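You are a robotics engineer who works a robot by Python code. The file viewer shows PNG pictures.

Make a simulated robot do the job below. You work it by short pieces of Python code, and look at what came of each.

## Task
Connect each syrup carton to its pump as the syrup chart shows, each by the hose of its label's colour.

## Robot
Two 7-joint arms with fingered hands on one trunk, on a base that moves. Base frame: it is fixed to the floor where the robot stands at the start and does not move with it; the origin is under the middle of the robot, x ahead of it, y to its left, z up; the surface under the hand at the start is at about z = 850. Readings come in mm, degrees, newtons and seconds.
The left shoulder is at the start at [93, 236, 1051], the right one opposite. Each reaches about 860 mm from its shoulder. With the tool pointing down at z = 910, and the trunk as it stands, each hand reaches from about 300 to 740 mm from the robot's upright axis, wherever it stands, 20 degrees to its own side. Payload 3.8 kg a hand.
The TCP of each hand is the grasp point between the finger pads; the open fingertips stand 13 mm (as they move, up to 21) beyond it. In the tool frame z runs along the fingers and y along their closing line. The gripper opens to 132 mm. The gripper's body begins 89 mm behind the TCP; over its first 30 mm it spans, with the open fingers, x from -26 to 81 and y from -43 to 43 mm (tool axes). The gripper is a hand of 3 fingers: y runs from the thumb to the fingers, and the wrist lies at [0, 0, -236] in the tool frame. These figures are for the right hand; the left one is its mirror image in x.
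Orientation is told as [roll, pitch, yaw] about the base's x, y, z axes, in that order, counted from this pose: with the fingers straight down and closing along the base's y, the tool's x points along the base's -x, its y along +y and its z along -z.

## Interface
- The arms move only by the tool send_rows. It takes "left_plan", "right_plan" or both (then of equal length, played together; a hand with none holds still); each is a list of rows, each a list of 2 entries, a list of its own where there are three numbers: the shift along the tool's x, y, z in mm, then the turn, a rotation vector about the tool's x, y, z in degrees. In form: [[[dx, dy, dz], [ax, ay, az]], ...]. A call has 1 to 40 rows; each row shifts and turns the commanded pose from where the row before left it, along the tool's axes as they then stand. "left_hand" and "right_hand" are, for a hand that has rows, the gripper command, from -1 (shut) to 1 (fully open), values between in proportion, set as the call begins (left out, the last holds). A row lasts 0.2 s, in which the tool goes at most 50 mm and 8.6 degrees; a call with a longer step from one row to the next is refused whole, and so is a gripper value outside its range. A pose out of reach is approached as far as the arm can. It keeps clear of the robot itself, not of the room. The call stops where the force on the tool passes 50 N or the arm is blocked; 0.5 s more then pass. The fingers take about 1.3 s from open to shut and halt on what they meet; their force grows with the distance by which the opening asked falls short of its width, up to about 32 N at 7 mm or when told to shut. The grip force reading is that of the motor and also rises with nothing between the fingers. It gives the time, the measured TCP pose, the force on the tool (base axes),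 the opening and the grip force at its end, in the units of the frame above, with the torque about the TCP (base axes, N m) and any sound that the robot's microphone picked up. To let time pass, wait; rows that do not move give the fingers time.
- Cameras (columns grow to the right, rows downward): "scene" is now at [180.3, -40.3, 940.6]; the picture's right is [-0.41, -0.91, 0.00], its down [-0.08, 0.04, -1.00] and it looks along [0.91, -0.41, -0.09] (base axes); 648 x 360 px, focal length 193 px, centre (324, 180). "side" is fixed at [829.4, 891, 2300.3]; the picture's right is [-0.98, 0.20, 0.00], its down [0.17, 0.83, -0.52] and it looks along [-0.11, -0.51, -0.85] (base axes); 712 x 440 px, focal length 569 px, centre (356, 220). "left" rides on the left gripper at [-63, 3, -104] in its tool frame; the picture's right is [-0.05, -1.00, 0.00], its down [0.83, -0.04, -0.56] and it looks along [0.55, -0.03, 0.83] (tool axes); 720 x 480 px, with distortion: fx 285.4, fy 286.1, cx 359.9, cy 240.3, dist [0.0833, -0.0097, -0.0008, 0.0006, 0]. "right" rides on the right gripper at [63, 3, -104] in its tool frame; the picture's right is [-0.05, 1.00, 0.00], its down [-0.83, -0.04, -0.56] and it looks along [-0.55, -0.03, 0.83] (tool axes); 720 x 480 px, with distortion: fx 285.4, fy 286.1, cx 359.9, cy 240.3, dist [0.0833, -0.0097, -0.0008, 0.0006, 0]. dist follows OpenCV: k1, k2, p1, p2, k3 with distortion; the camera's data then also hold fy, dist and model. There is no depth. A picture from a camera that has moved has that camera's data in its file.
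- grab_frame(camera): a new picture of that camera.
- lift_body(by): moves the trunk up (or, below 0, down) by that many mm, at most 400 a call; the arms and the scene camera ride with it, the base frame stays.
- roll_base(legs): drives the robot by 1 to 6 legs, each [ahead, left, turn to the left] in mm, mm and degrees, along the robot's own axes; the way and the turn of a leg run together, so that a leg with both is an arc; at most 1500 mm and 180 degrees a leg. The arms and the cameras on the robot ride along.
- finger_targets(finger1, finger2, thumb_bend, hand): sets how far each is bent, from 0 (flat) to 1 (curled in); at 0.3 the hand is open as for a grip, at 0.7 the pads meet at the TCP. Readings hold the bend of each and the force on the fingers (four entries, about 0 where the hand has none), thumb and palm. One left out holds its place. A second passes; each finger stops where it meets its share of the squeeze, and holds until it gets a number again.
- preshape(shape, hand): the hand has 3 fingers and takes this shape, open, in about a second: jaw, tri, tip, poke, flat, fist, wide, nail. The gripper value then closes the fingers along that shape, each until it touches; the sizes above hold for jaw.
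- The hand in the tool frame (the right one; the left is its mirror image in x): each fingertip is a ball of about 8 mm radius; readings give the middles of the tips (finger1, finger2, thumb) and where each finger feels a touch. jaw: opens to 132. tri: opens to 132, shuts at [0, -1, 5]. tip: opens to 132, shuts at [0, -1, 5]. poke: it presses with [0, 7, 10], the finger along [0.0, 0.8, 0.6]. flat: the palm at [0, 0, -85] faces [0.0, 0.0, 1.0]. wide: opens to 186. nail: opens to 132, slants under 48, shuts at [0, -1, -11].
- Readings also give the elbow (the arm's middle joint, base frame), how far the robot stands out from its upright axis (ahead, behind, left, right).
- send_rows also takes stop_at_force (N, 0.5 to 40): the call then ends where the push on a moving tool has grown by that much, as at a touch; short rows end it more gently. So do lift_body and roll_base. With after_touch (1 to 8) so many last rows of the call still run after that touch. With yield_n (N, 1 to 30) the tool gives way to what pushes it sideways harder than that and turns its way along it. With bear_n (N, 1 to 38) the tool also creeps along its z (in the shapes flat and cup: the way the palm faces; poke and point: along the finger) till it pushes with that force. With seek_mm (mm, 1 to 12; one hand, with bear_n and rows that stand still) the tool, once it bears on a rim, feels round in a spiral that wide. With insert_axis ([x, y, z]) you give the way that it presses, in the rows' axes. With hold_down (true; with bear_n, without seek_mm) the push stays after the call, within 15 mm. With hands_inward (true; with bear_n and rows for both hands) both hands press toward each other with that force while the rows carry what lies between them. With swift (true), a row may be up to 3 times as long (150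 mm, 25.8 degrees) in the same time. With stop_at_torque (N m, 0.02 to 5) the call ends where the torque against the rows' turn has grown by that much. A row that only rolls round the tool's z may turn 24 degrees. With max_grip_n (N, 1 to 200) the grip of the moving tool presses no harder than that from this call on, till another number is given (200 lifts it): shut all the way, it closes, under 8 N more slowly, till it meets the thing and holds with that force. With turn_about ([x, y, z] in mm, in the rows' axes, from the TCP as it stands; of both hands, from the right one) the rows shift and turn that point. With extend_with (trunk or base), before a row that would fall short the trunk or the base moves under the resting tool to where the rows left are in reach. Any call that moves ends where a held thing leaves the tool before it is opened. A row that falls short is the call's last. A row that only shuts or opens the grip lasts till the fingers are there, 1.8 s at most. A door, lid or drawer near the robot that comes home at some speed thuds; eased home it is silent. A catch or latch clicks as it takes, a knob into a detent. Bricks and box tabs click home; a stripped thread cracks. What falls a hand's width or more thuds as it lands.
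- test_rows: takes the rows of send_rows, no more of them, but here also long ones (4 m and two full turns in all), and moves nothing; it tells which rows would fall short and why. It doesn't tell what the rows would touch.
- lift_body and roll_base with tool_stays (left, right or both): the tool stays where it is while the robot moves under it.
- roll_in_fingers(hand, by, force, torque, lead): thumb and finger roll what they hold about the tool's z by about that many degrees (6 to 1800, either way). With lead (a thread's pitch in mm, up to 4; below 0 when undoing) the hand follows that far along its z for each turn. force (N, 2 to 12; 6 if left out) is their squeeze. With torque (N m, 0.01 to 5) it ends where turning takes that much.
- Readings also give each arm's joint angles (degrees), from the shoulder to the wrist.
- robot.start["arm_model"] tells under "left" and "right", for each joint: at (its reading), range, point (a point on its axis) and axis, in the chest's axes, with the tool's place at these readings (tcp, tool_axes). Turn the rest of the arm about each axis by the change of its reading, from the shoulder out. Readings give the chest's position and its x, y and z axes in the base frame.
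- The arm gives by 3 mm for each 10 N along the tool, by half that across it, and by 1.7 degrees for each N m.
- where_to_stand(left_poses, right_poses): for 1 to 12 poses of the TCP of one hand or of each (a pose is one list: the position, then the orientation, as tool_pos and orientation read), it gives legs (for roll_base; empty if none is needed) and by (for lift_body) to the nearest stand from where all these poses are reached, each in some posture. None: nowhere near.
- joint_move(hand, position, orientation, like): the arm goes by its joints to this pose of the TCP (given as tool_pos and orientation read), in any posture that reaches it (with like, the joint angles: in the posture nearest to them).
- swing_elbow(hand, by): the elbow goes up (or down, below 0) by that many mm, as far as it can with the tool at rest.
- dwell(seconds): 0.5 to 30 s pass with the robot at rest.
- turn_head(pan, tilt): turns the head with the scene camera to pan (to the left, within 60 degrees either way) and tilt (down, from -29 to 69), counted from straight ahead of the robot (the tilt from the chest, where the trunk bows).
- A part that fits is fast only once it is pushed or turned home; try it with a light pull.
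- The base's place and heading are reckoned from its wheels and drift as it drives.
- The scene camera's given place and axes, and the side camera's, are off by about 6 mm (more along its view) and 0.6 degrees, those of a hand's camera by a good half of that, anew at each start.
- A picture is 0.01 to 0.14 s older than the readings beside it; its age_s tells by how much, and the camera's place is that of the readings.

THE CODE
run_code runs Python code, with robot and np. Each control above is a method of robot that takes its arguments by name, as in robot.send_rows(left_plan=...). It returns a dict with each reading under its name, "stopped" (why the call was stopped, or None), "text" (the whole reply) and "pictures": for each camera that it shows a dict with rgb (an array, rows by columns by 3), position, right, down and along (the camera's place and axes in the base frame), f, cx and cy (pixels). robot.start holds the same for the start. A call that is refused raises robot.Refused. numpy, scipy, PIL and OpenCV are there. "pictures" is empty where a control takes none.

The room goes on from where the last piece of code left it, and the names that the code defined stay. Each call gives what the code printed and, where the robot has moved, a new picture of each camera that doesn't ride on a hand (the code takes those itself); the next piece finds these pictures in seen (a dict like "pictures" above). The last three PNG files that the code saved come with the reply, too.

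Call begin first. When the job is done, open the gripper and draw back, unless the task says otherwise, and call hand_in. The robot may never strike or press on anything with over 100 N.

Request:
begin()

```text
The code runs in /workdir/runs/start0.
time_s: 0.0
left_tool_pos: [453.0, 243.1, 987.2]
left_orientation: [-0.1, 0.0, 0.0]
left_wrist_force: [0.0, 0.1, 0.4]
left_moment: [0.01, -0.01, 0.01]
left_grip_width: 132.0
left_finger_force: 0.1
left_shape: jaw
left_bend: [0.3, 0.3, 0.3]
left_finger forces: [0.0, 0.2, 0.0, 0.1, 0.0, 0.1]
left_fingertips: [[-11.9, 74.0, 4.6], [11.6, 73.8, 4.8], [-0.5, -75.2, 3.6]]
left_joint angles: [103.3, 76.2, -38.7, 111.4, -74.0, 115.2, -25.6]
left_elbow: [309.7, 472.7, 1090.0]
right_tool_pos: [404.7, -172.8, 987.2]
right_orientation: [0.0, 0.0, 0.0]
right_wrist_force: [0.4, -0.3, -0.1]
right_moment: [0.0, 0.0, 0.02]
right_grip_width: 132.0
right_finger_force: 0.1
right_shape: jaw
right_bend: [0.3, 0.3, 0.3]
right_finger forces: [0.1, 0.0, 0.1, 0.0, 0.1, 0.1]
right_fingertips: [[12.1, 73.4, 4.9], [-11.4, 74.3, 5.1], [0.7, -74.9, 4.2]]
right_joint angles: [109.0, 68.2, -41.0, 120.4, 111.2, -113.6, -7.0]
right_elbow: [343.8, -434.9, 1094.2]
trunk travel left (down, up): [-350.0, 132.0]
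robot x, y, heading: [-0.4, 0.4, -0.0]
stands out: [539.0, 280.0, 546.0, 509.0]
chest position: [45.6, 0.2, 1049.6]
chest axes: [[0.874, 0.0, -0.4859], [0.0, 1.0, 0.0], [0.4859, 0.0, 0.874]]
head pan, tilt: [-24.4, 4.9]
at 0 s; pictures: scene, side
```

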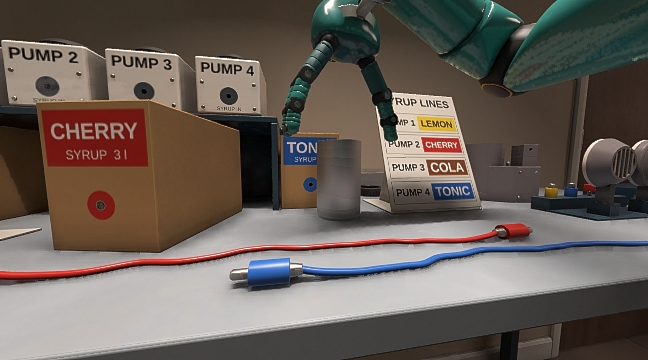

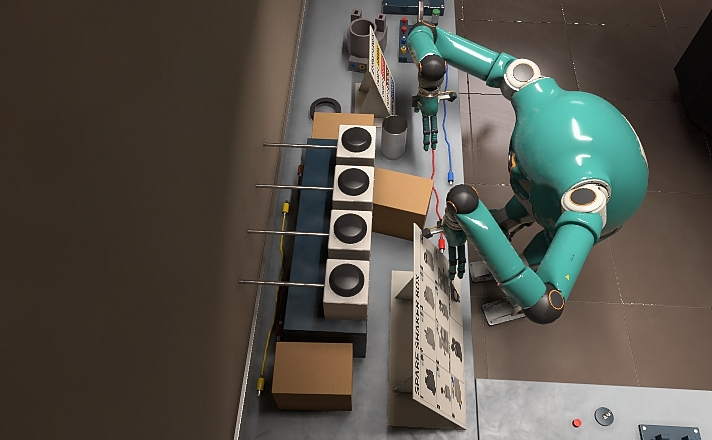

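```python
from PIL import Image
import cv2, os, json
print(robot.start.keys())
def save(p, name, scale=2):
    im = Image.fromarray(p['rgb'])
    if scale!=1: im = im.resize((int(im.width*scale), int(im.height*scale)), Image.LANCZOS)
    im.save(name)
for k,p in robot.start['pictures'].items():
    print(k, {a:b for a,b in p.items() if a!='rgb'})
save(robot.start['pictures']['side'],'side.png',2.5)
r=robot.grab_frame(camera='left'); print(r.keys()); L0=r['pictures']['left']; save(L0,'l.png',1.5)
print({a:b for a,b in L0.items() if a!='rgb'})
r=robot.grab_frame(camera='right'); R0=r['pictures']['right']; save(R0,'r.png',1.5)
print(robot.start['arm_model'])
```

```text
dict_keys(['stopped', 'text', 'time_s', 'left_tool_pos', 'left_orientation', 'left_wrist_force', 'left_moment', 'left_grip_width', 'left_finger_force', 'left_shape', 'left_bend', 'left_finger forces', 'left_fingertips', 'left_joint angles', 'left_elbow', 'right_tool_pos', 'right_orientation', 'right_wrist_force', 'right_moment', 'right_grip_width', 'right_finger_force', 'right_shape', 'right_bend', 'right_finger forces', 'right_fingertips', 'right_joint angles', 'right_elbow', 'trunk travel left (down, up)', 'robot x, y, heading', 'stands out', 'chest position', 'chest axes', 'head pan, tilt', 'pictures', 'arm_model'])
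scene {'position': array([180.3, -40.3, 940.6]), 'right': array([-0.4129, -0.9108,  0.    ]), 'down': array([-0.0782,  0.0355, -0.9963]), 'along': array([ 0.9074, -0.4114, -0.0859]), 'f': 193.0, 'cx': 324.0, 'cy': 180.0, 'age_s': 0.028}
right {'position': array([ 342.1, -169.1, 1091.2]), 'right': array([ 0.0545,  0.9985, -0.    ]), 'down': array([ 0.8296, -0.0453,  0.5566]), 'along': array([ 0.5557, -0.0303, -0.8308]), 'f': 285.4, 'cx': 359.9, 'cy': 240.3, 'fy': 286.1, 'dist': array([ 0.0833, -0.0097, -0.0008,  0.0006,  0.    ]), 'model': 'radial', 'age_s': 0.044}
left {'position': array([ 513.4,  247.2, 1092. ]), 'right': array([ 0.0519, -0.9987,  0.0016]), 'down': array([-0.8307, -0.0423,  0.5551]), 'along': array([-0.5543, -0.0302, -0.8318]), 'f': 285.4, 'cx': 359.9, 'cy': 240.3, 'fy': 286.1, 'dist': array([ 0.0833, -0.0097, -0.0008,  0.0006,  0.    ]), 'model': 'radial', 'age_s': 0.023}
side {'position': array([ 829.4,  891. , 2300.3]), 'right': array([-0.9792,  0.2031,  0.    ]), 'down': array([ 0.173 ,  0.834 , -0.5239]), 'along': array([-0.1064, -0.513 , -0.8518]), 'f': 568.8, 'cx': 356.0, 'cy': 220.0, 'age_s': 0.085}
dict_keys(['stopped', 'text', 'taken', 'pictures'])
{'position': array([ 513.4,  247.2, 1092. ]), 'right': array([ 0.0519, -0.9987,  0.0016]), 'down': array([-0.8307, -0.0423,  0.5551]), 'along': array([-0.5543, -0.0302, -0.8318]), 'f': 285.4, 'cx': 359.9, 'cy': 240.3, 'fy': 286.1, 'dist': array([ 0.0833, -0.0097, -0.0008,  0.0006,  0.    ]), 'model': 'radial', 'age_s': 0.023}
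{'left': {'at': [103.26, 76.16, -38.68, 111.44, -73.99, 115.16, -25.64], 'range': [[-66.0, 170.0], [-23.0, 147.0], [-147.0, 147.0], [2.0, 144.0], [-164.0, 164.0], [-115.0, 115.0], [-172.0, 172.0]], 'point': [[20.0, 173.9, 0.0], [39.9, 235.5, 24.0], [88.4, 311.3, 59.4], [211.8, 471.3, 164.1], [242.1, 409.1, 235.9], [269.5, 244.0, 349.7], [296.2, 243.9, 301.6]], 'axis': [[0.0, -0.9553, -0.2955], [-0.2293, -0.2876, 0.9299], [-0.5018, -0.7837, -0.3662], [0.7944, -0.2501, -0.5535], [-0.1351, 0.8157, -0.5624], [0.7883, 0.4324, 0.4377], [-0.4858, 0.001, 0.8741]], 'slides': [False, False, False, False, False, False, False], 'tcp': [384.3, 243.8, 143.1], 'tool_axes': [[-0.8741, 0.0003, -0.4858], [0.0008, 1.0, -0.0007], [0.4858, -0.001, -0.8741]]}, 'right': {'at': [108.99, 68.24, -40.96, 120.41, 111.21, -113.63, -6.96], 'range': [[-66.0, 170.0], [-23.0, 147.0], [-147.0, 147.0], [2.0, 144.0], [-164.0, 164.0], [-115.0, 115.0], [-172.0, 172.0]], 'point': [[20.0, -173.9, 0.0], [39.3, -234.9, 25.8], [96.8, -300.9, 67.0], [237.9, -435.6, 184.2], [247.4, -356.7, 244.3], [227.7, -172.7, 326.3], [254.4, -172.7, 278.2]], 'axis': [[0.0, -0.9553, 0.2955], [0.3254, -0.2794, -0.9034], [0.5944, -0.6826, 0.4252], [-0.7687, -0.3268, 0.5498], [-0.0971, 0.9093, 0.4047], [0.8675, -0.122, 0.4822], [0.4859, 0.0001, -0.874]], 'slides': [False, False, False, False, False, False, False], 'tcp': [342.6, -172.6, 119.7], 'tool_axes': [[-0.874, 0.0009, -0.4859], [0.0007, 1.0, 0.0005], [0.4859, 0.0001, -0.874]]}}
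at 0 s; pictures: side.png, l.png, r.png
```

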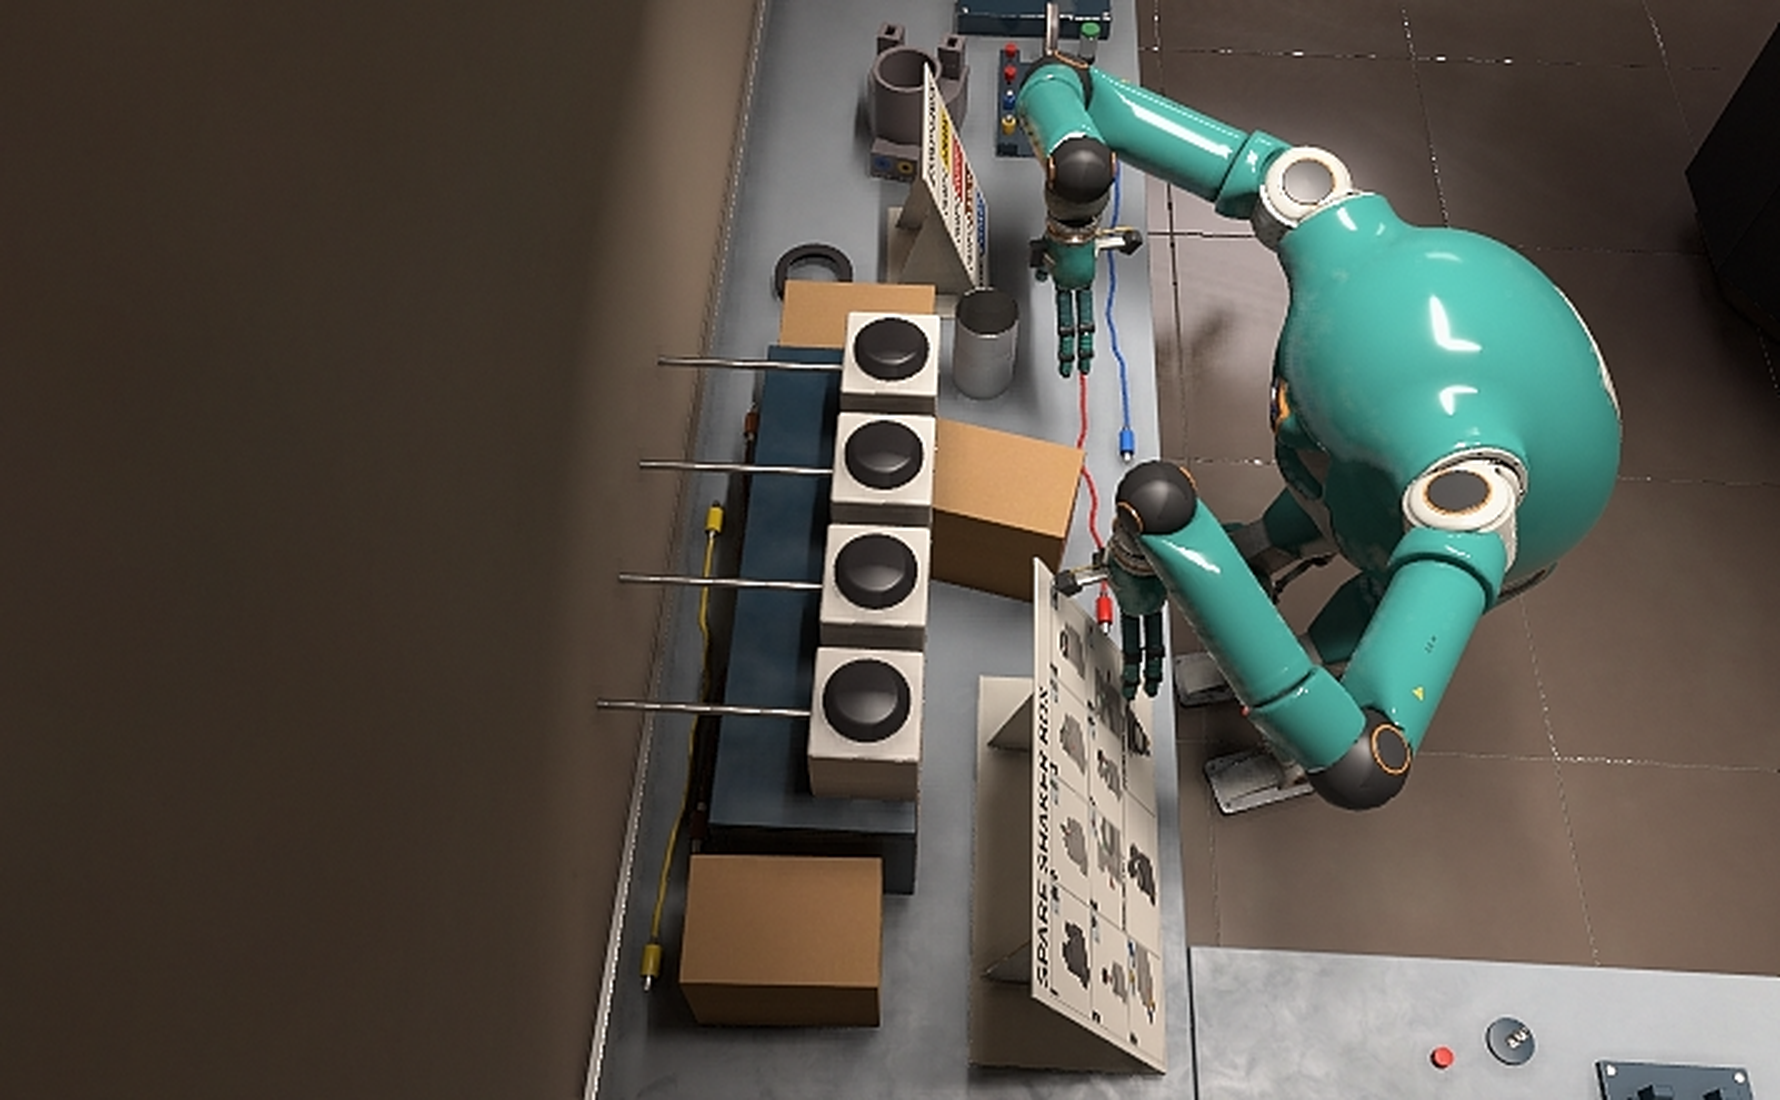

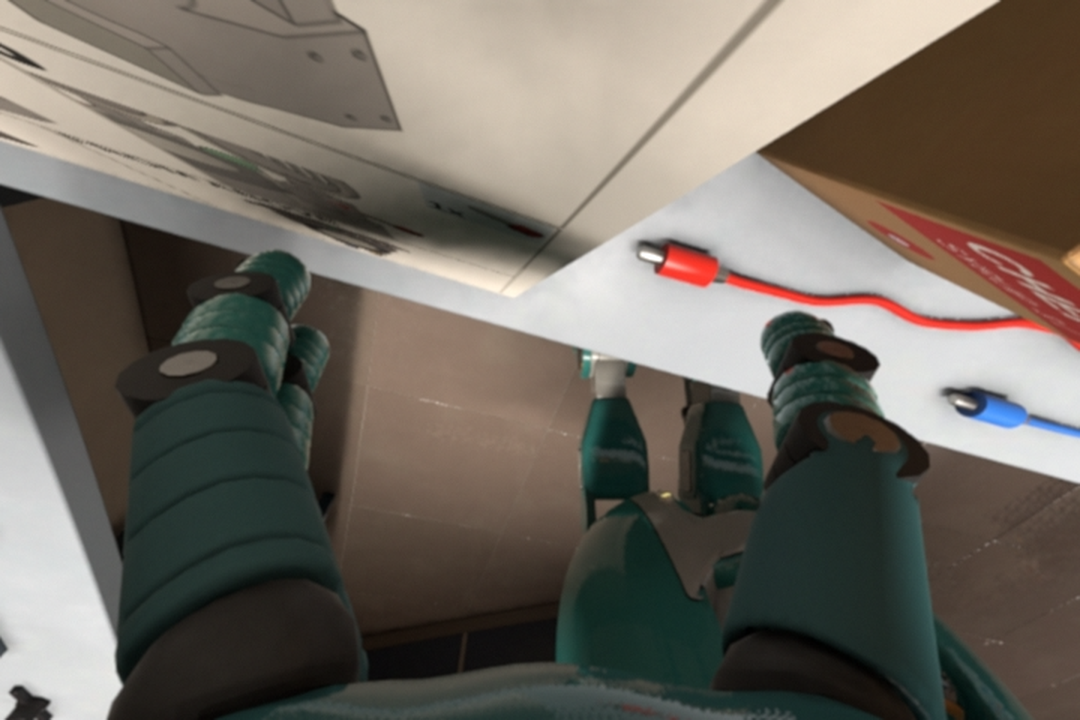

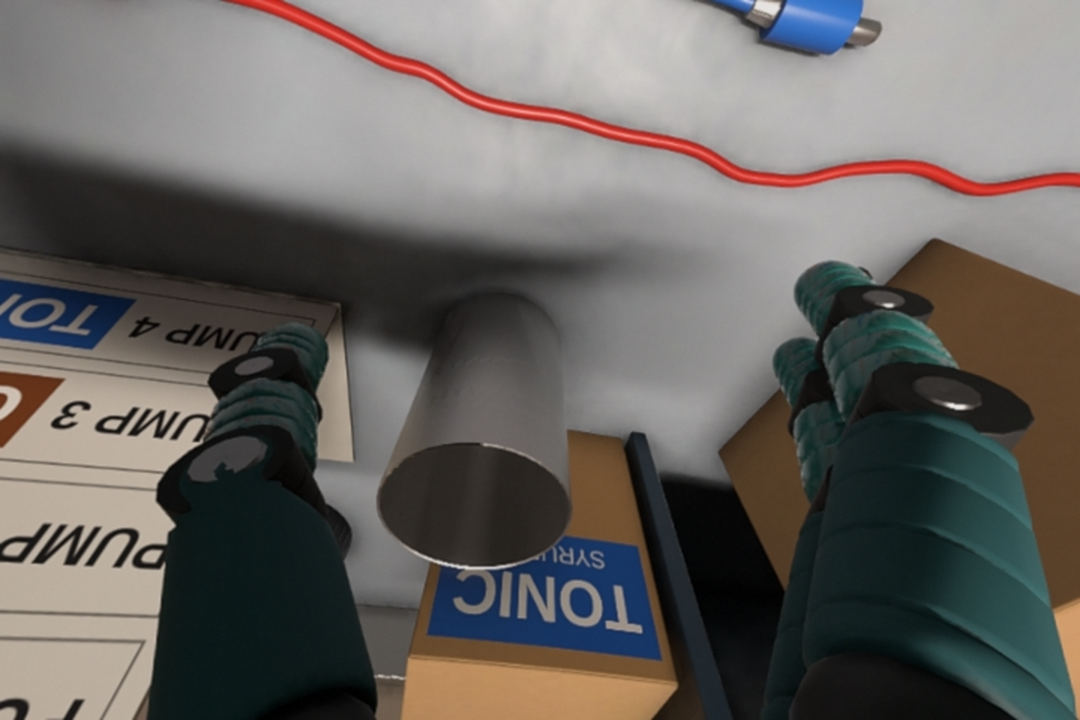

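```python
S={}
for i,(pan,tilt) in enumerate([(0,5),(40,5),(-55,10)]):
    r=robot.turn_head(pan=pan,tilt=tilt)
    p=r['pictures'].get('scene') or robot.grab_frame(camera='scene')['pictures']['scene']
    S[i]=p; save(p,f's{i}.png',2.5)
    print({a:b for a,b in p.items() if a!='rgb'})
```

```text
{'position': array([1.890e+02, 1.000e-01, 9.406e+02]), 'right': array([ 3.e-04, -1.e+00,  0.e+00]), 'down': array([-0.0859,  0.    , -0.9963]), 'along': array([ 9.963e-01,  3.000e-04, -8.590e-02]), 'f': 193.0, 'cx': 324.0, 'cy': 180.0, 'age_s': 0.045}
{'position': array([172. ,  55.1, 940.6]), 'right': array([ 0.5641, -0.8257,  0.    ]), 'down': array([-0.0709, -0.0485, -0.9963]), 'along': array([ 0.8227,  0.562 , -0.0859]), 'f': 193.0, 'cx': 324.0, 'cy': 180.0, 'age_s': 0.049}
{'position': array([172.8, -55.8, 931.8]), 'right': array([-0.5658, -0.8245,  0.    ]), 'down': array([-0.1444,  0.0991, -0.9845]), 'along': array([ 0.8118, -0.5571, -0.1751]), 'f': 193.0, 'cx': 324.0, 'cy': 180.0, 'age_s': 0.02}
at 4 s; pictures: scene, side, s0.png, s1.png, s2.png
```

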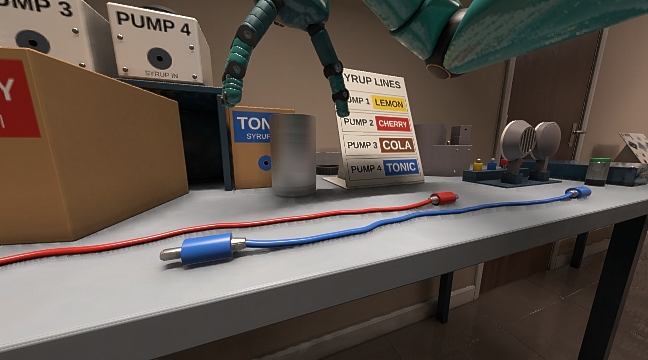

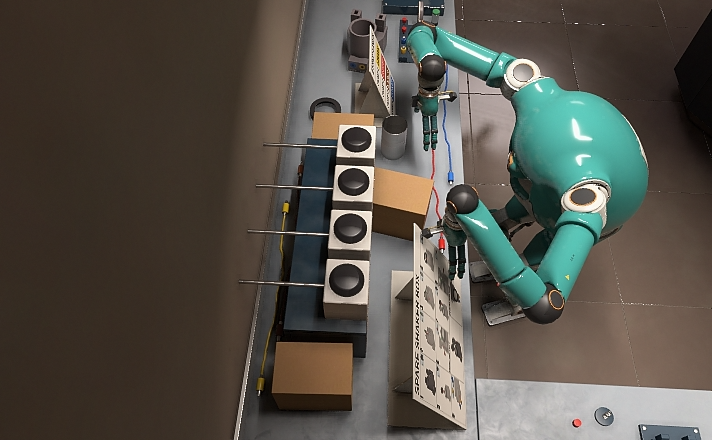

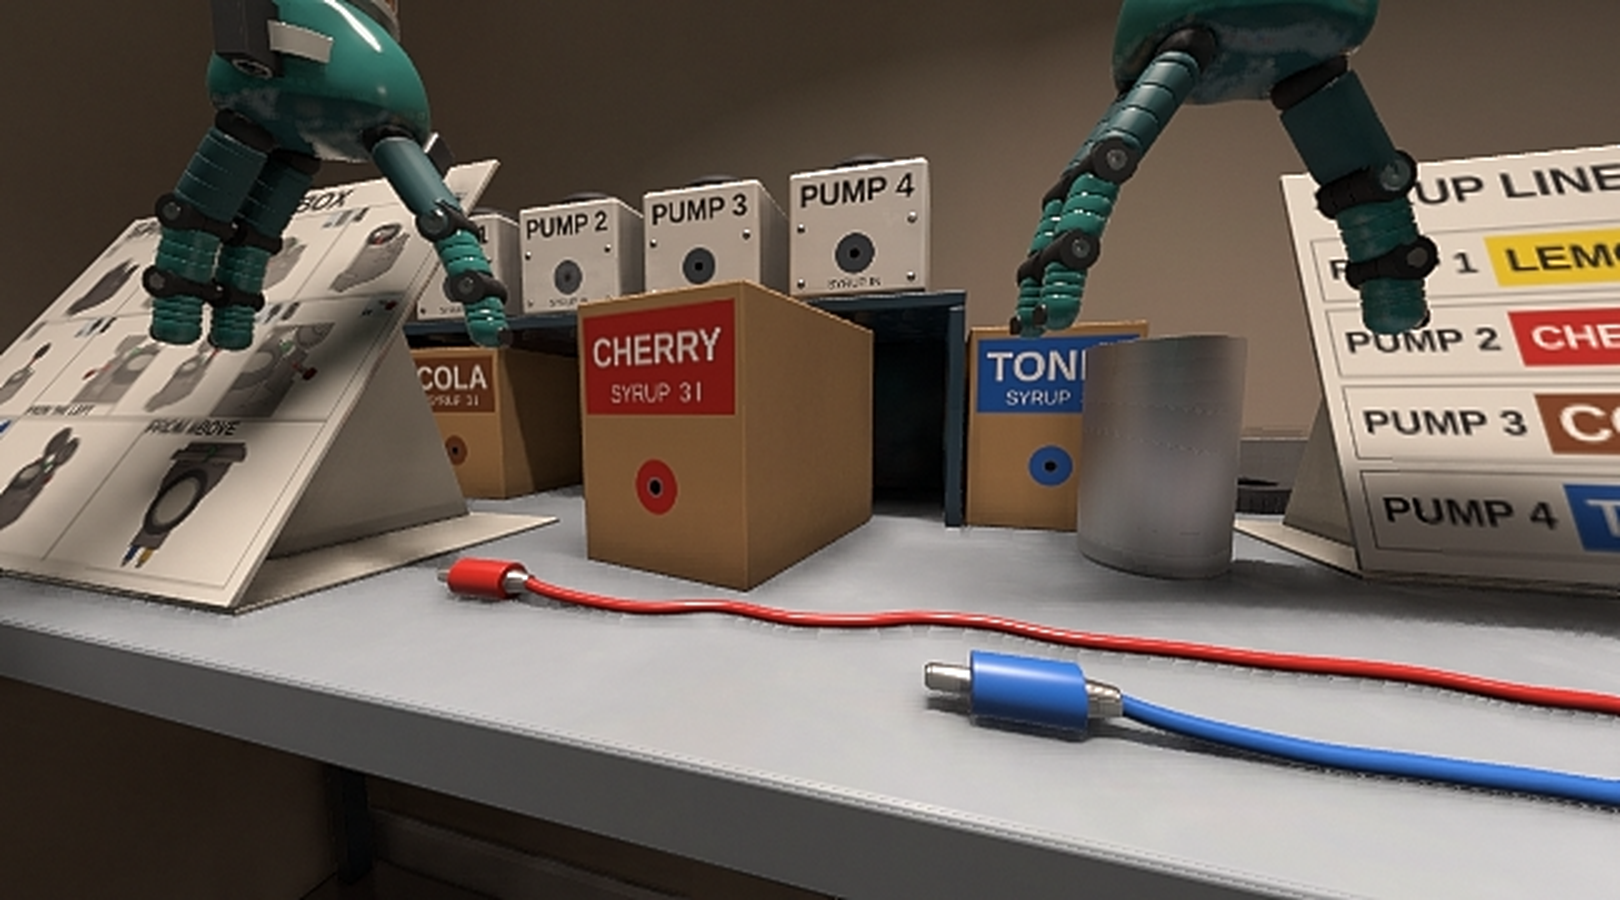

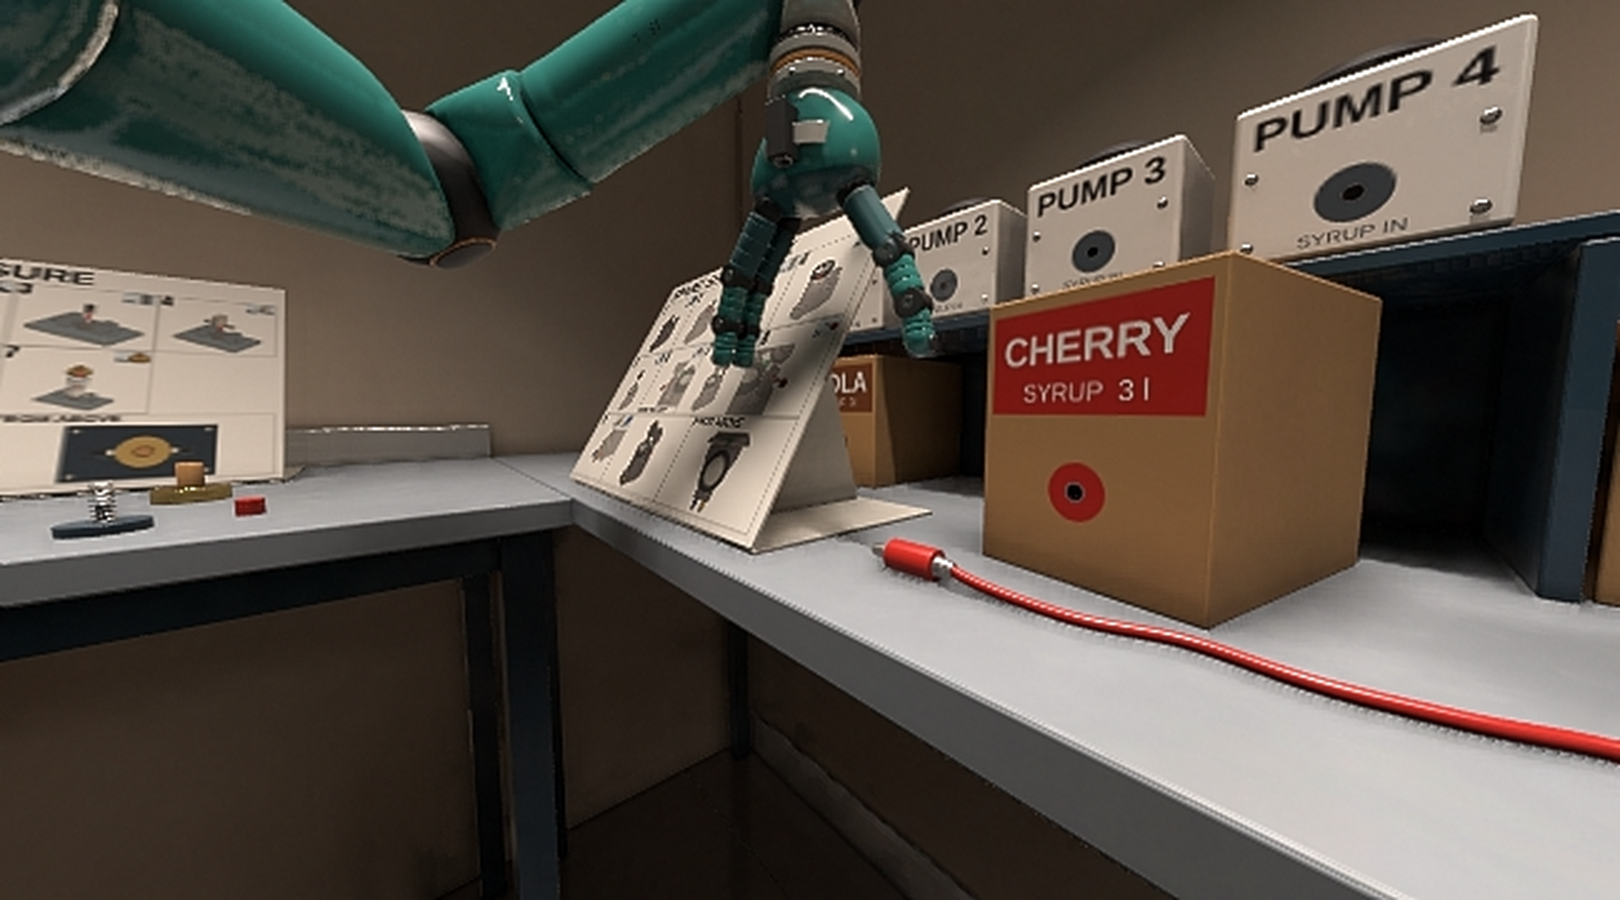

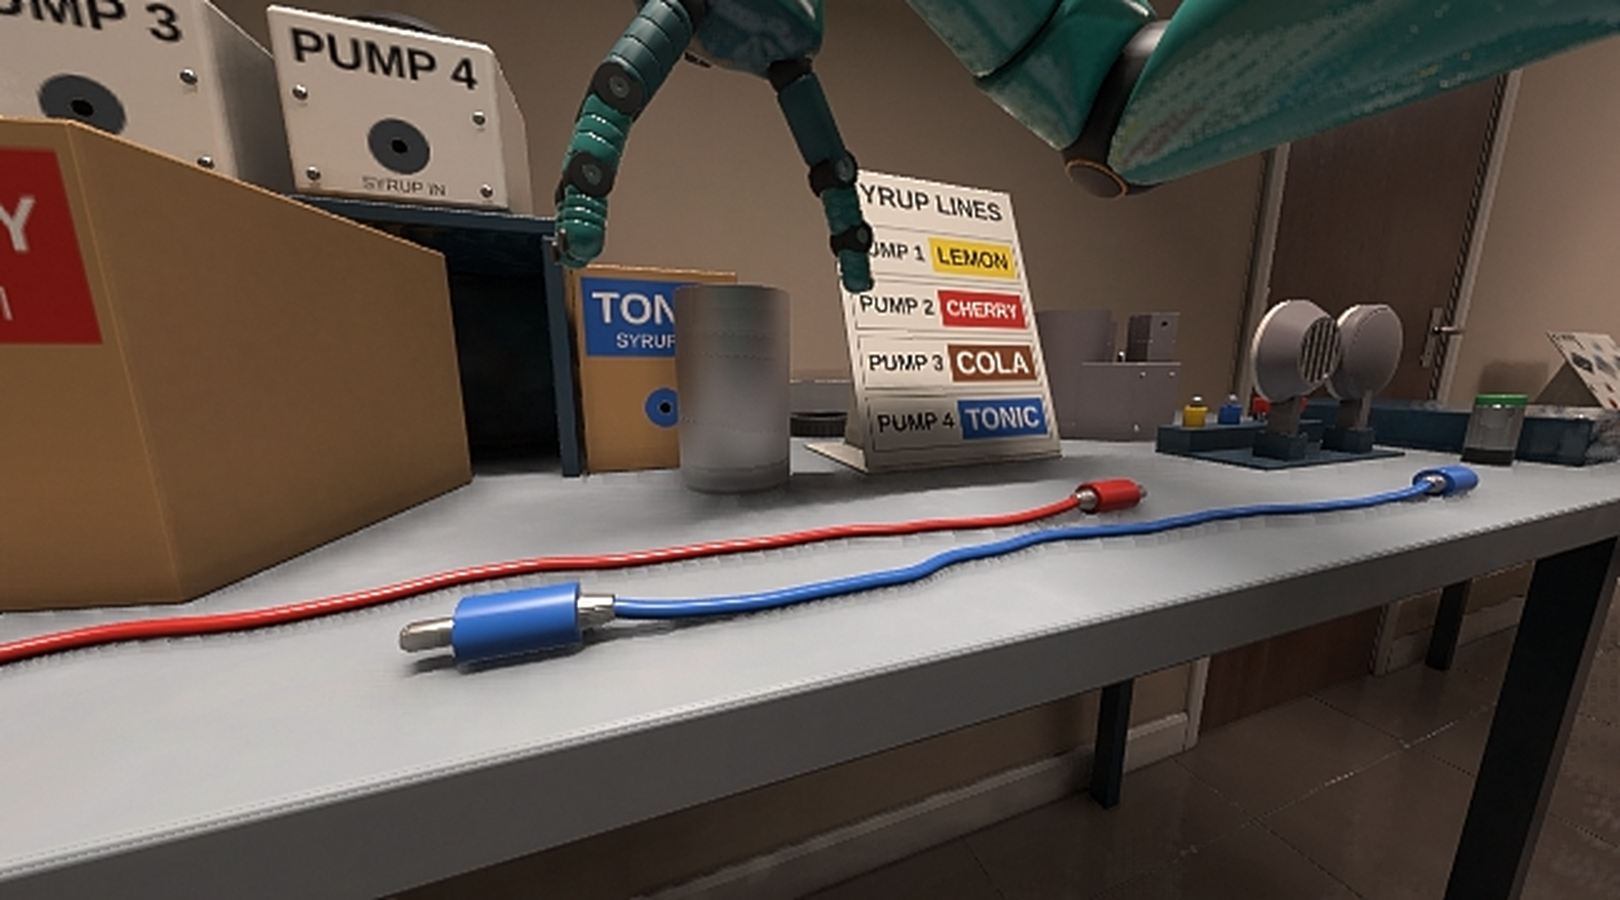

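```python
np.set_printoptions(precision=1,suppress=True,linewidth=150)
from scipy.spatial.transform import Rotation as Rot
def ray(p,u,v):
    if 'dist' in p:
        K=np.array([[p['f'],0,p['cx']],[0,p['fy'],p['cy']],[0,0,1]])
        xy=cv2.undistortPointsIter(np.array([[[u,v]]],float),K,np.array(p['dist']),None,None,(3,50,1e-9))[0,0]
    else: xy=((u-p['cx'])/p['f'],(v-p['cy'])/p['f'])
    d=np.array(p['along'])+xy[0]*np.array(p['right'])+xy[1]*np.array(p['down'])
    return np.array(p['position'],float), d/np.linalg.norm(d)
def onz(p,u,v,z=850):
    o,d=ray(p,u,v); return o+d*(z-o[2])/d[2]
def proj(p,X):
    X=np.atleast_2d(X)-p['position']
    c=np.stack([X@p['right'],X@p['down'],X@p['along']],1)
    x=c[:,0]/c[:,2]; y=c[:,1]/c[:,2]
    if 'dist' in p:
        k1,k2,p1,p2,k3=p['dist']; r2=x*x+y*y; rad=1+k1*r2+k2*r2*r2
        xd=x*rad+2*p1*x*y+p2*(r2+2*x*x); yd=y*rad+p1*(r2+2*y*y)+2*p2*x*y
        return np.stack([p['f']*xd+p['cx'],p['fy']*yd+p['cy']],1)
    return np.stack([p['f']*x+p['cx'],p['f']*y+p['cy']],1)
def tri(obs):
    A=np.zeros((3,3));b=np.zeros(3);R=[]
    for p,u,v in obs:
        o,d=ray(p,u,v);M=np.eye(3)-np.outer(d,d);A+=M;b+=M@o;R.append((o,M))
    X=np.linalg.solve(A,b)
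    return X,[round(float(np.linalg.norm(M@(X-o))),1) for o,M in R]
SD=robot.start['pictures']['side']
def sd(u,v,z=850): return onz(SD,u/2.5,v/2.5,z)
for n,(u,v,z) in dict(edge1=(1140,20,850),edge2=(1160,450,850),edge3=(1190,945,850),side_ctr=(1770,975,850),back1=(765,20,850),back2=(595,1080,850),
   blueA=(1127,442,860),redA=(1104,608,860),yelA=(714,518,860),yelB=(651,960,860),brnA=(751,425,860),brnB=(698,825,860),cup=(985,372,850),
   chart_fr=(1165,1073,850),chart_bk=(970,1065,850),chart_bk2=(980,678,850),shelfFL=(913,892,850),lemFL=(880,1025,850),lemBL=(697,1022,850)).items():
    print(n,sd(u,v,z))
print('pump4 top FR',tri([(SD,940/2.5,314/2.5),(S[0],926/2.5,158/2.5)]))
print('pump4 top FL',tri([(SD,937/2.5,393/2.5),(S[0],791/2.5,174/2.5)]))
print('pump3 top FR',tri([(SD,936/2.5,415/2.5),(S[0],757/2.5,180/2.5)]))
print('pump2 top FR',tri([(SD,929/2.5,527/2.5),(S[0],626/2.5,198/2.5)]))
print('cherry top FR',tri([(SD,1084/2.5,450/2.5),(S[0],745/2.5,281/2.5)]))
print('cherry top FL',tri([(SD,1063/2.5,537/2.5),(S[0],578/2.5,304/2.5)]))
print('tonic top FR',tri([(SD,934/2.5,286/2.5),(S[0],1148/2.5,320/2.5)]))
print('chart top R',tri([(SD,1035/2.5,558/2.5),(S[0],498/2.5,161/2.5)]))
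print('cup top',tri([(SD,987/2.5,312/2.5),(S[0],1165/2.5,338/2.5)]))
print('blue',tri([(SD,1127/2.5,442/2.5),(S[0],1028/2.5,695/2.5)]))
print('red',tri([(SD,1104/2.5,608/2.5),(S[0],480/2.5,578/2.5)]))
for n,(u,v) in dict(colaFR=(503,498),cherFR=(748,590),cherFL=(588,558),cherBR=(872,513),shelfFR=(958,526),tonicFL=(967,526),chartFR=(235,612),chartBR=(558,520)).items(): print(n,onz(S[0],u/2.5,v/2.5))
```

```text
edge1 [  71.6 -850.   850. ]
edge2 [287.5 -57.7 850. ]
edge3 [444.1 544.2 850. ]
side_ctr [-120.8  692.4  850. ]
back1 [ 642.1 -968.3  850. ]
back2 [1052.7  552.6  850. ]
blueA [327.9 -71.2 860. ]
redA [422.5 151.3 860. ]
yelA [848.1 -63.9 860. ]
yelB [984.6 450.6 860. ]
brnA [ 783.1 -192.5  860. ]
brnB [919.  318.1 860. ]
cup [ 472.5 -222.9  850. ]
chart_fr [507.1 659.1 850. ]
chart_bk [691.8 613.2 850. ]
chart_bk2 [582.9 205.2 850. ]
shelfFL [709.8 432.5 850. ]
lemFL [770.5 557.9 850. ]
lemBL [948.1 518.1 850. ]
pump4 top FR (array([ 572.1,  -89.8, 1132. ]), [2.9, 2.9])
pump4 top FL (array([ 598.1,   13.7, 1131.9]), [2.7, 2.7])
pump3 top FR (array([ 605.2,   41.4, 1130.9]), [3.4, 3.4])
pump2 top FR (array([ 640.4,  166.3, 1128.6]), [0.8, 0.8])
cherry top FR (array([ 428.9,   29.2, 1003.8]), [3.0, 3.0])
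cherry top FL (array([ 481. ,  134.7, 1003.2]), [2.9, 2.9])
tonic top FR (array([ 540.6, -243. , 1004.8]), [1.7, 1.7])
chart top R (array([ 544. ,  216.9, 1114.3]), [2.3, 2.3])
cup top (array([ 480.7, -210.9,  982.3]), [0.1, 0.1])
blue (array([327.6, -68.9, 856.6]), [3.9, 3.9])
red (array([419.5, 155.9, 860. ]), [5.3, 5.3])
colaFR [672.6 311.8 850. ]
cherFR [423.7  31.2 850. ]
cherFL [475.5 135.1 850. ]
cherBR [602.2 -53.7 850. ]
shelfFR [ 555.7 -114.2  850. ]
tonicFL [ 555.7 -121.2  850. ]
chartFR [397.4 257.  850. ]
chartBR [575.7 205.6 850. ]
at 4 s; pictures: none, as the robot has not moved
```

```python
R0m=np.diag([-1.,1,-1])
def o2R(o): return Rot.from_euler('xyz',o,degrees=True).as_matrix()@R0m
def R2o(R): return Rot.from_matrix(R@R0m.T).as_euler('xyz',degrees=True)
ST=dict(robot.start)
def upd(r):
    for k,v in r.items():
        if k not in('pictures',): ST[k]=v
    if r.get('stopped'): print('STOPPED:',r['stopped'])
    return r
upd(r)
def pose(h): return np.array(ST[h+'_tool_pos'],float), o2R(ST[h+'_orientation'])
def mkrows(p0,R0_,p1,R1,step=30,astep=7,n=None):
    rv=Rot.from_matrix(R0_.T@R1).as_rotvec(degrees=True)
    if n is None: n=max(1,int(np.ceil(max(np.linalg.norm(p1-p0)/step,np.linalg.norm(rv)/astep))))
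    rows=[];R=R0_.copy();dR=Rot.from_rotvec(rv/n,degrees=True).as_matrix()
    for i in range(n):
        rows.append([list(map(float,R.T@((p1-p0)/n))),list(map(float,rv/n))]);R=R@dR
    return rows
def show(h):
    print(h,'pos',np.array(ST[h+'_tool_pos']),'ori',np.array(ST[h+'_orientation']),'F',ST[h+'_wrist_force'],'w',ST[h+'_grip_width'],'gf',ST[h+'_finger_force'],'\n   q',ST[h+'_joint angles'],'elb',ST[h+'_elbow'])
def body(): print({k:ST[k] for k in ['time_s','trunk travel left (down, up)','robot x, y, heading','stands out','chest position','chest axes','head pan, tilt']})
pl,Rl=pose('left');pr,Rr=pose('right')
r=upd(robot.send_rows(left_plan=mkrows(pl,Rl,pl+[-50,10,60],Rl,n=5),right_plan=mkrows(pr,Rr,pr+[-20,0,60],Rr,n=5)))
print(r['text'])
r=upd(robot.lift_body(by=132)); print(r['text'])
r=upd(robot.turn_head(pan=0,tilt=20))
```

```text
time_s: 5.9
left_tool_pos: [401.6, 255.0, 1046.3]
left_orientation: [-0.1, 0.0, 0.0]
left_wrist_force: [0.4, 0.2, 0.8]
left_moment: [0.04, 0.01, -0.02]
left_grip_width: 132.0
left_finger_force: 0.0
left_shape: jaw
left_bend: [0.3, 0.3, 0.3]
left_finger forces: [0.0, 0.0, 0.1, 0.0, 0.0, 0.0]
left_fingertips: [[-11.9, 74.0, 4.6], [11.6, 73.8, 4.8], [-0.5, -75.2, 3.6]]
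left_joint angles: [124.3, 87.4, -54.8, 115.2, -59.7, 111.8, -25.0]
left_elbow: [265.3, 488.2, 1161.3]
right_tool_pos: [386.0, -174.2, 1048.2]
right_orientation: [0.0, 0.0, -0.1]
right_wrist_force: [0.6, -0.3, -0.2]
right_moment: [0.0, 0.01, 0.03]
right_grip_width: 132.0
right_finger_force: 0.1
right_shape: jaw
right_bend: [0.3, 0.3, 0.3]
right_finger forces: [0.1, 0.1, 0.1, 0.0, 0.1, 0.0]
right_fingertips: [[12.1, 73.4, 4.9], [-11.4, 74.3, 5.1], [0.7, -74.9, 4.2]]
right_joint angles: [130.7, 75.5, -57.9, 117.4, 122.8, -108.3, -10.2]
right_elbow: [312.5, -441.5, 1175.5]
left joints allow a turn about the tool's z of: [150.0, -200.0]
right joints allow a turn about the tool's z of: [190.0, -160.0]
trunk travel left (down, up): [-350.0, 132.0]
robot x, y, heading: [-0.4, 0.4, -0.0]
stands out: [489.0, 280.0, 558.0, 511.0]
chest position: [46.4, 0.8, 1047.8]
chest axes: [[0.8735, 0.0, -0.4868], [0.0, 1.0, 0.0001], [0.4868, -0.0001, 0.8735]]
head pan, tilt: [-34.5, 10.1]
time_s: 8.1
left_tool_pos: [403.2, 254.5, 1174.5]
left_orientation: [0.1, 0.6, -0.2]
left_wrist_force: [-0.3, 0.3, -0.3]
left_moment: [-0.01, 0.01, 0.02]
left_grip_width: 132.0
left_finger_force: 0.1
left_shape: jaw
left_bend: [0.3, 0.3, 0.3]
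left_finger forces: [0.1, 0.0, 0.0, 0.0, 0.1, 0.0]
left_fingertips: [[-11.9, 74.0, 4.6], [11.6, 73.8, 4.8], [-0.5, -75.2, 3.6]]
left_joint angles: [93.5, 71.3, -47.8, 102.1, -70.6, 115.3, -31.8]
left_elbow: [243.1, 466.2, 1277.8]
right_tool_pos: [385.5, -171.6, 1175.9]
right_orientation: [-0.1, 0.3, -0.1]
right_wrist_force: [0.1, -0.2, 0.1]
right_moment: [0.01, -0.02, 0.01]
right_grip_width: 132.0
right_finger_force: 0.1
right_shape: jaw
right_bend: [0.3, 0.3, 0.3]
right_finger forces: [0.0, 0.0, 0.0, 0.0, 0.1, 0.0]
right_fingertips: [[12.1, 73.4, 4.9], [-11.4, 74.3, 5.1], [0.7, -74.9, 4.2]]
right_joint angles: [96.7, 60.5, -47.0, 105.3, 110.7, -115.1, -17.0]
right_elbow: [281.3, -417.9, 1276.3]
trunk travel left (down, up): [-482.0, 0.0]
robot x, y, heading: [-0.4, 0.4, -0.0]
stands out: [492.0, 280.0, 537.0, 491.0]
chest position: [-17.6, 0.5, 1183.3]
chest axes: [[0.9925, 0.0, -0.1221], [0.0, 1.0, -0.0001], [0.1221, 0.0001, 0.9925]]
head pan, tilt: [-34.5, 10.1]
at 10 s; pictures: scene, side
```

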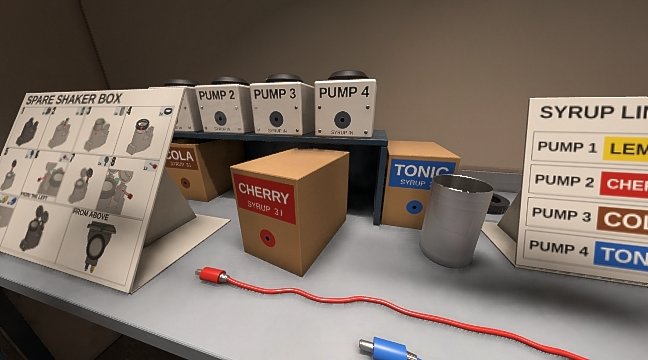

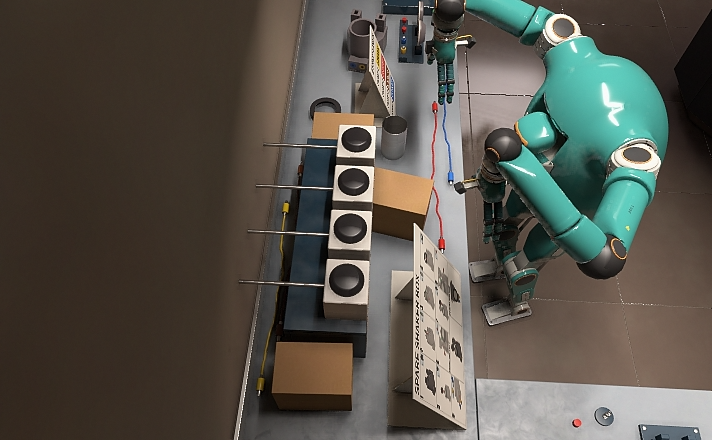

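```python
AM=robot.start['arm_model']
TH=np.radians(-15.0)
CU=np.array([np.cos(TH),np.sin(TH),0]);CV=np.array([-np.sin(TH),np.cos(TH),0]);CZ=np.array([0,0,1.])
C=np.stack([CU,CV,CZ],1)   # counter->base
def toC(X): return np.asarray(X,float)@C
def toB(X): return np.asarray(X,float)@C.T
def chest(): return np.array(ST['chest position'],float), np.array(ST['chest axes'],float).T
def rod(a,t):
    K=np.array([[0,-a[2],a[1]],[a[2],0,-a[0]],[-a[1],a[0],0]]);return np.eye(3)+np.sin(t)*K+(1-np.cos(t))*K@K
AMn={h:dict(at=np.array(AM[h]['at']),pt=np.array(AM[h]['point']),ax=np.array([np.array(a)/np.linalg.norm(a) for a in AM[h]['axis']]),tcp=np.array(AM[h]['tcp']),R=np.array(AM[h]['tool_axes']).T,rng=np.array(AM[h]['range'])) for h in AM}
def fk(h,q,ch=None):
    m=AMn[h];cp,cR=ch if ch is not None else chest()
    R=cR.copy();t=cp.copy();pts=[];axs=[]
    for i in range(7):
        pts.append(R@m['pt'][i]+t);axs.append(R@m['ax'][i])
        Ri=rod(m['ax'][i],np.radians(q[i]-m['at'][i]))
        t=t+R@(m['pt'][i]-Ri@m['pt'][i]);R=R@Ri
    return R@m['tcp']+t,R@m['R'],np.array(pts),np.array(axs)
for h in('left','right'):
    p,R,pts,axs=fk(h,ST[h+'_joint angles']);print(p,R2o(R),pts);show(h)
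def ik(h,p,R,q0,ch=None,it=100,margin=2):
    q=np.array(q0,float);lo,hi=AMn[h]['rng'].T
    for k in range(it):
        pp,RR,pts,axs=fk(h,q,ch)
        e=np.r_[p-pp,200*Rot.from_matrix(R@RR.T).as_rotvec()]
        if np.linalg.norm(e)<0.3: break
        J=np.r_[np.cross(axs,pp-pts).T,200*axs.T]
        free=np.ones(7)
        for _ in range(3):
            Jf=J*free
            dq=Jf.T@np.linalg.solve(Jf@Jf.T+400*np.eye(6),e)
            blk=((q<=lo+margin)&(dq<0))|((q>=hi-margin)&(dq>0))
            if not blk.any():break
            free[blk]=0
        s=np.abs(dq).max()
        if s>0.3:dq*=0.3/s
        q=np.clip(q+np.degrees(dq),lo+margin,hi-margin)
    return q,np.linalg.norm(e)
save(seen['scene'],'s.png',2.5);S[3]=seen['scene']
```

```text
[ 401.8  254.  1177.4] [ 0.1  0.2 -0.1] [[   1.5  174.3 1180.2]
 [  24.2  236.9 1198.4]
 [  83.4  310.8 1218. ]
 [ 240.   464.7 1278. ]
 [ 306.6  409.5 1327.6]
 [ 402.6  253.6 1413.8]
 [ 402.4  253.6 1358.8]]
left pos [ 401.3  253.9 1178.9] ori [ 0.1  0.  -0.1] F [0.0, 0.4, 0.3] w 132.0 gf 0.1 
   q [93.7, 71.4, -47.7, 102.2, -70.5, 115.4, -31.7] elb [240.7, 465.7, 1280.3]
[ 383.8 -171.9 1177.4] [-0.1 -0.1  0. ] [[   1.5 -173.5 1180.2]
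 [  24.2 -235.7 1199.4]
 [  96.8 -296.7 1218.7]
 [ 280.3 -417.5 1278.1]
 [ 330.4 -347.3 1328. ]
 [ 383.5 -171.8 1413.8]
 [ 383.5 -171.9 1358.8]]
right pos [ 384.2 -172.1 1178.2] ori [ 0.  -0.1  0. ] F [-0.3, -0.2, 0.5] w 132.0 gf 0.1 
   q [97.0, 60.6, -47.0, 105.4, 110.8, -115.1, -16.9] elb [283.4, -417.8, 1280.0]
at 10 s; pictures: s.png
```

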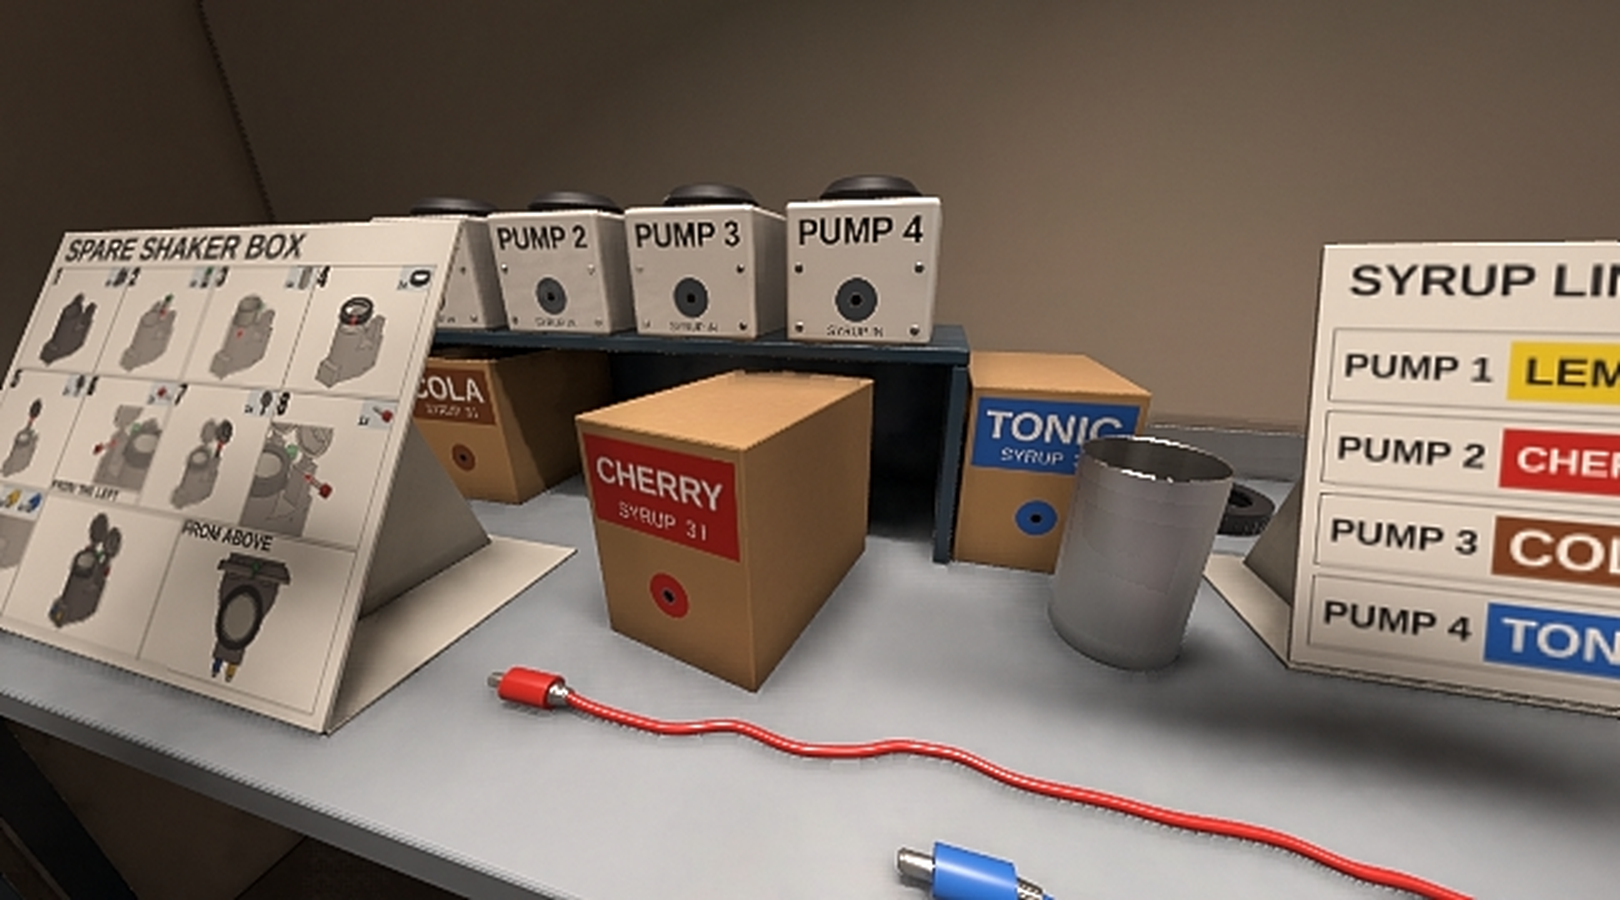

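```python
def RC(roll=0,pitch=0,yaw=0,spin=0):
    # orientation in counter frame; spin about tool z
    return C@o2R([roll,pitch,yaw])@Rot.from_euler('z',spin,degrees=True).as_matrix()
def poseC(h):
    p,R=pose(h);return toC(p),C.T@R
def go(h,pc,R=None,step=30,astep=7,grip=None,test=True,quiet=False,**kw):
    p0,R0_=pose(h)
    if R is None:R=R0_
    rows=mkrows(p0,R0_,toB(pc),R,step,astep)
    if test:
        for i in range(0,1):
            t=robot.test_rows(**{h+'_plan':rows if len(rows)<=40 else mkrows(p0,R0_,toB(pc),R,n=40)})
            if test=='only': print(t['text']);return t
            globals()['TT']=t
    while rows:
        a={h+'_plan':rows[:40]};rows=rows[40:]
        if grip is not None:a[h+'_hand']=grip
        r=upd(robot.send_rows(**a,**kw))
        if r['stopped']:break
    if not quiet: showC(h)
    return r
def showC(h):
    p,R=poseC(h);print(h,'C',p,'ori',R2o(R),'F',toC(ST[h+'_wrist_force']),'w',ST[h+'_grip_width'],'gf',ST[h+'_finger_force'],'q',np.array(ST[h+'_joint angles']),'elbC',toC(ST[h+'_elbow']))
t=go('left',[540,480,1260],RC(0,-50,0),test='only');print({k:v for k,v in t.items() if k!='text'})
t=go('right',[560,-60,1240],RC(0,-15,0),test='only')
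```

```text
every row is in reach
left fingertips at the last pose, as now bent (base frame): [[677.0, 393.0, 1266.0], [662.0, 397.0, 1247.0], [630.0, 251.0, 1258.0]]
{'stopped': None, 'every row is in reach': '', 'left fingertips at the last pose, as now bent (base frame)': [[677.0, 393.0, 1266.0], [662.0, 397.0, 1247.0], [630.0, 251.0, 1258.0]], 'pictures': {}}
every row is in reach
right fingertips at the last pose, as now bent (base frame): [[535.0, -129.0, 1232.0], [557.0, -135.0, 1238.0], [507.0, -276.0, 1236.0]]
at 10 s; pictures: scene, side
```

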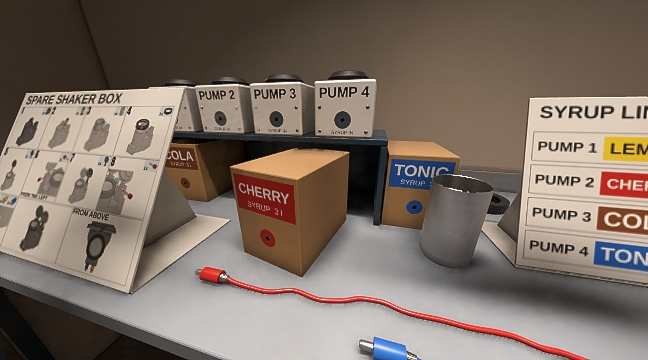

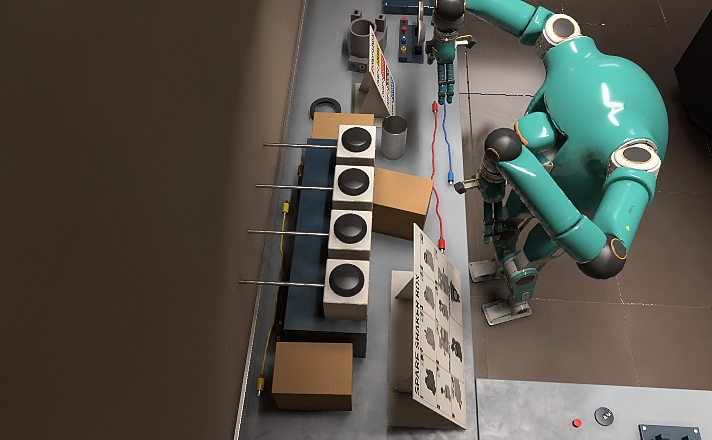

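```python
P={}
def snap(cam,name=None,scale=2,key=None):
    p=robot.grab_frame(camera=cam)['pictures'][cam]
    if key is not None:P[key]=p
    if name: save(p,name,scale)
    return p
go('left',[560,520,1270],RC(0,-60,0))
go('right',[500,-60,1240],RC(0,-10,0))
snap('left','l.png',2,'l1');snap('right','r.png',2,'r1');
```

```text
left C [ 561.3  521.4 1267.7] ori [ -0.3 -59.9   0.2] F [-0.1 -0.3 -0.1] w 132.0 gf 0.1 q [ 86.9  76.2 -48.6  76.5 -93.4  55.6 -81.9] elbC [  87.5  527.5 1260.9]
right C [ 500.7  -59.5 1241. ] ori [ 0.3 -9.8 -0.2] F [ 0.5  0.1 -0.9] w 132.0 gf 0.1 q [ 119.7   62.7  -73.5   88.   108.9 -105.   -20.6] elbC [ 347.4 -316.6 1365.7]
at 13 s; pictures: scene, side, l.png, r.png
```

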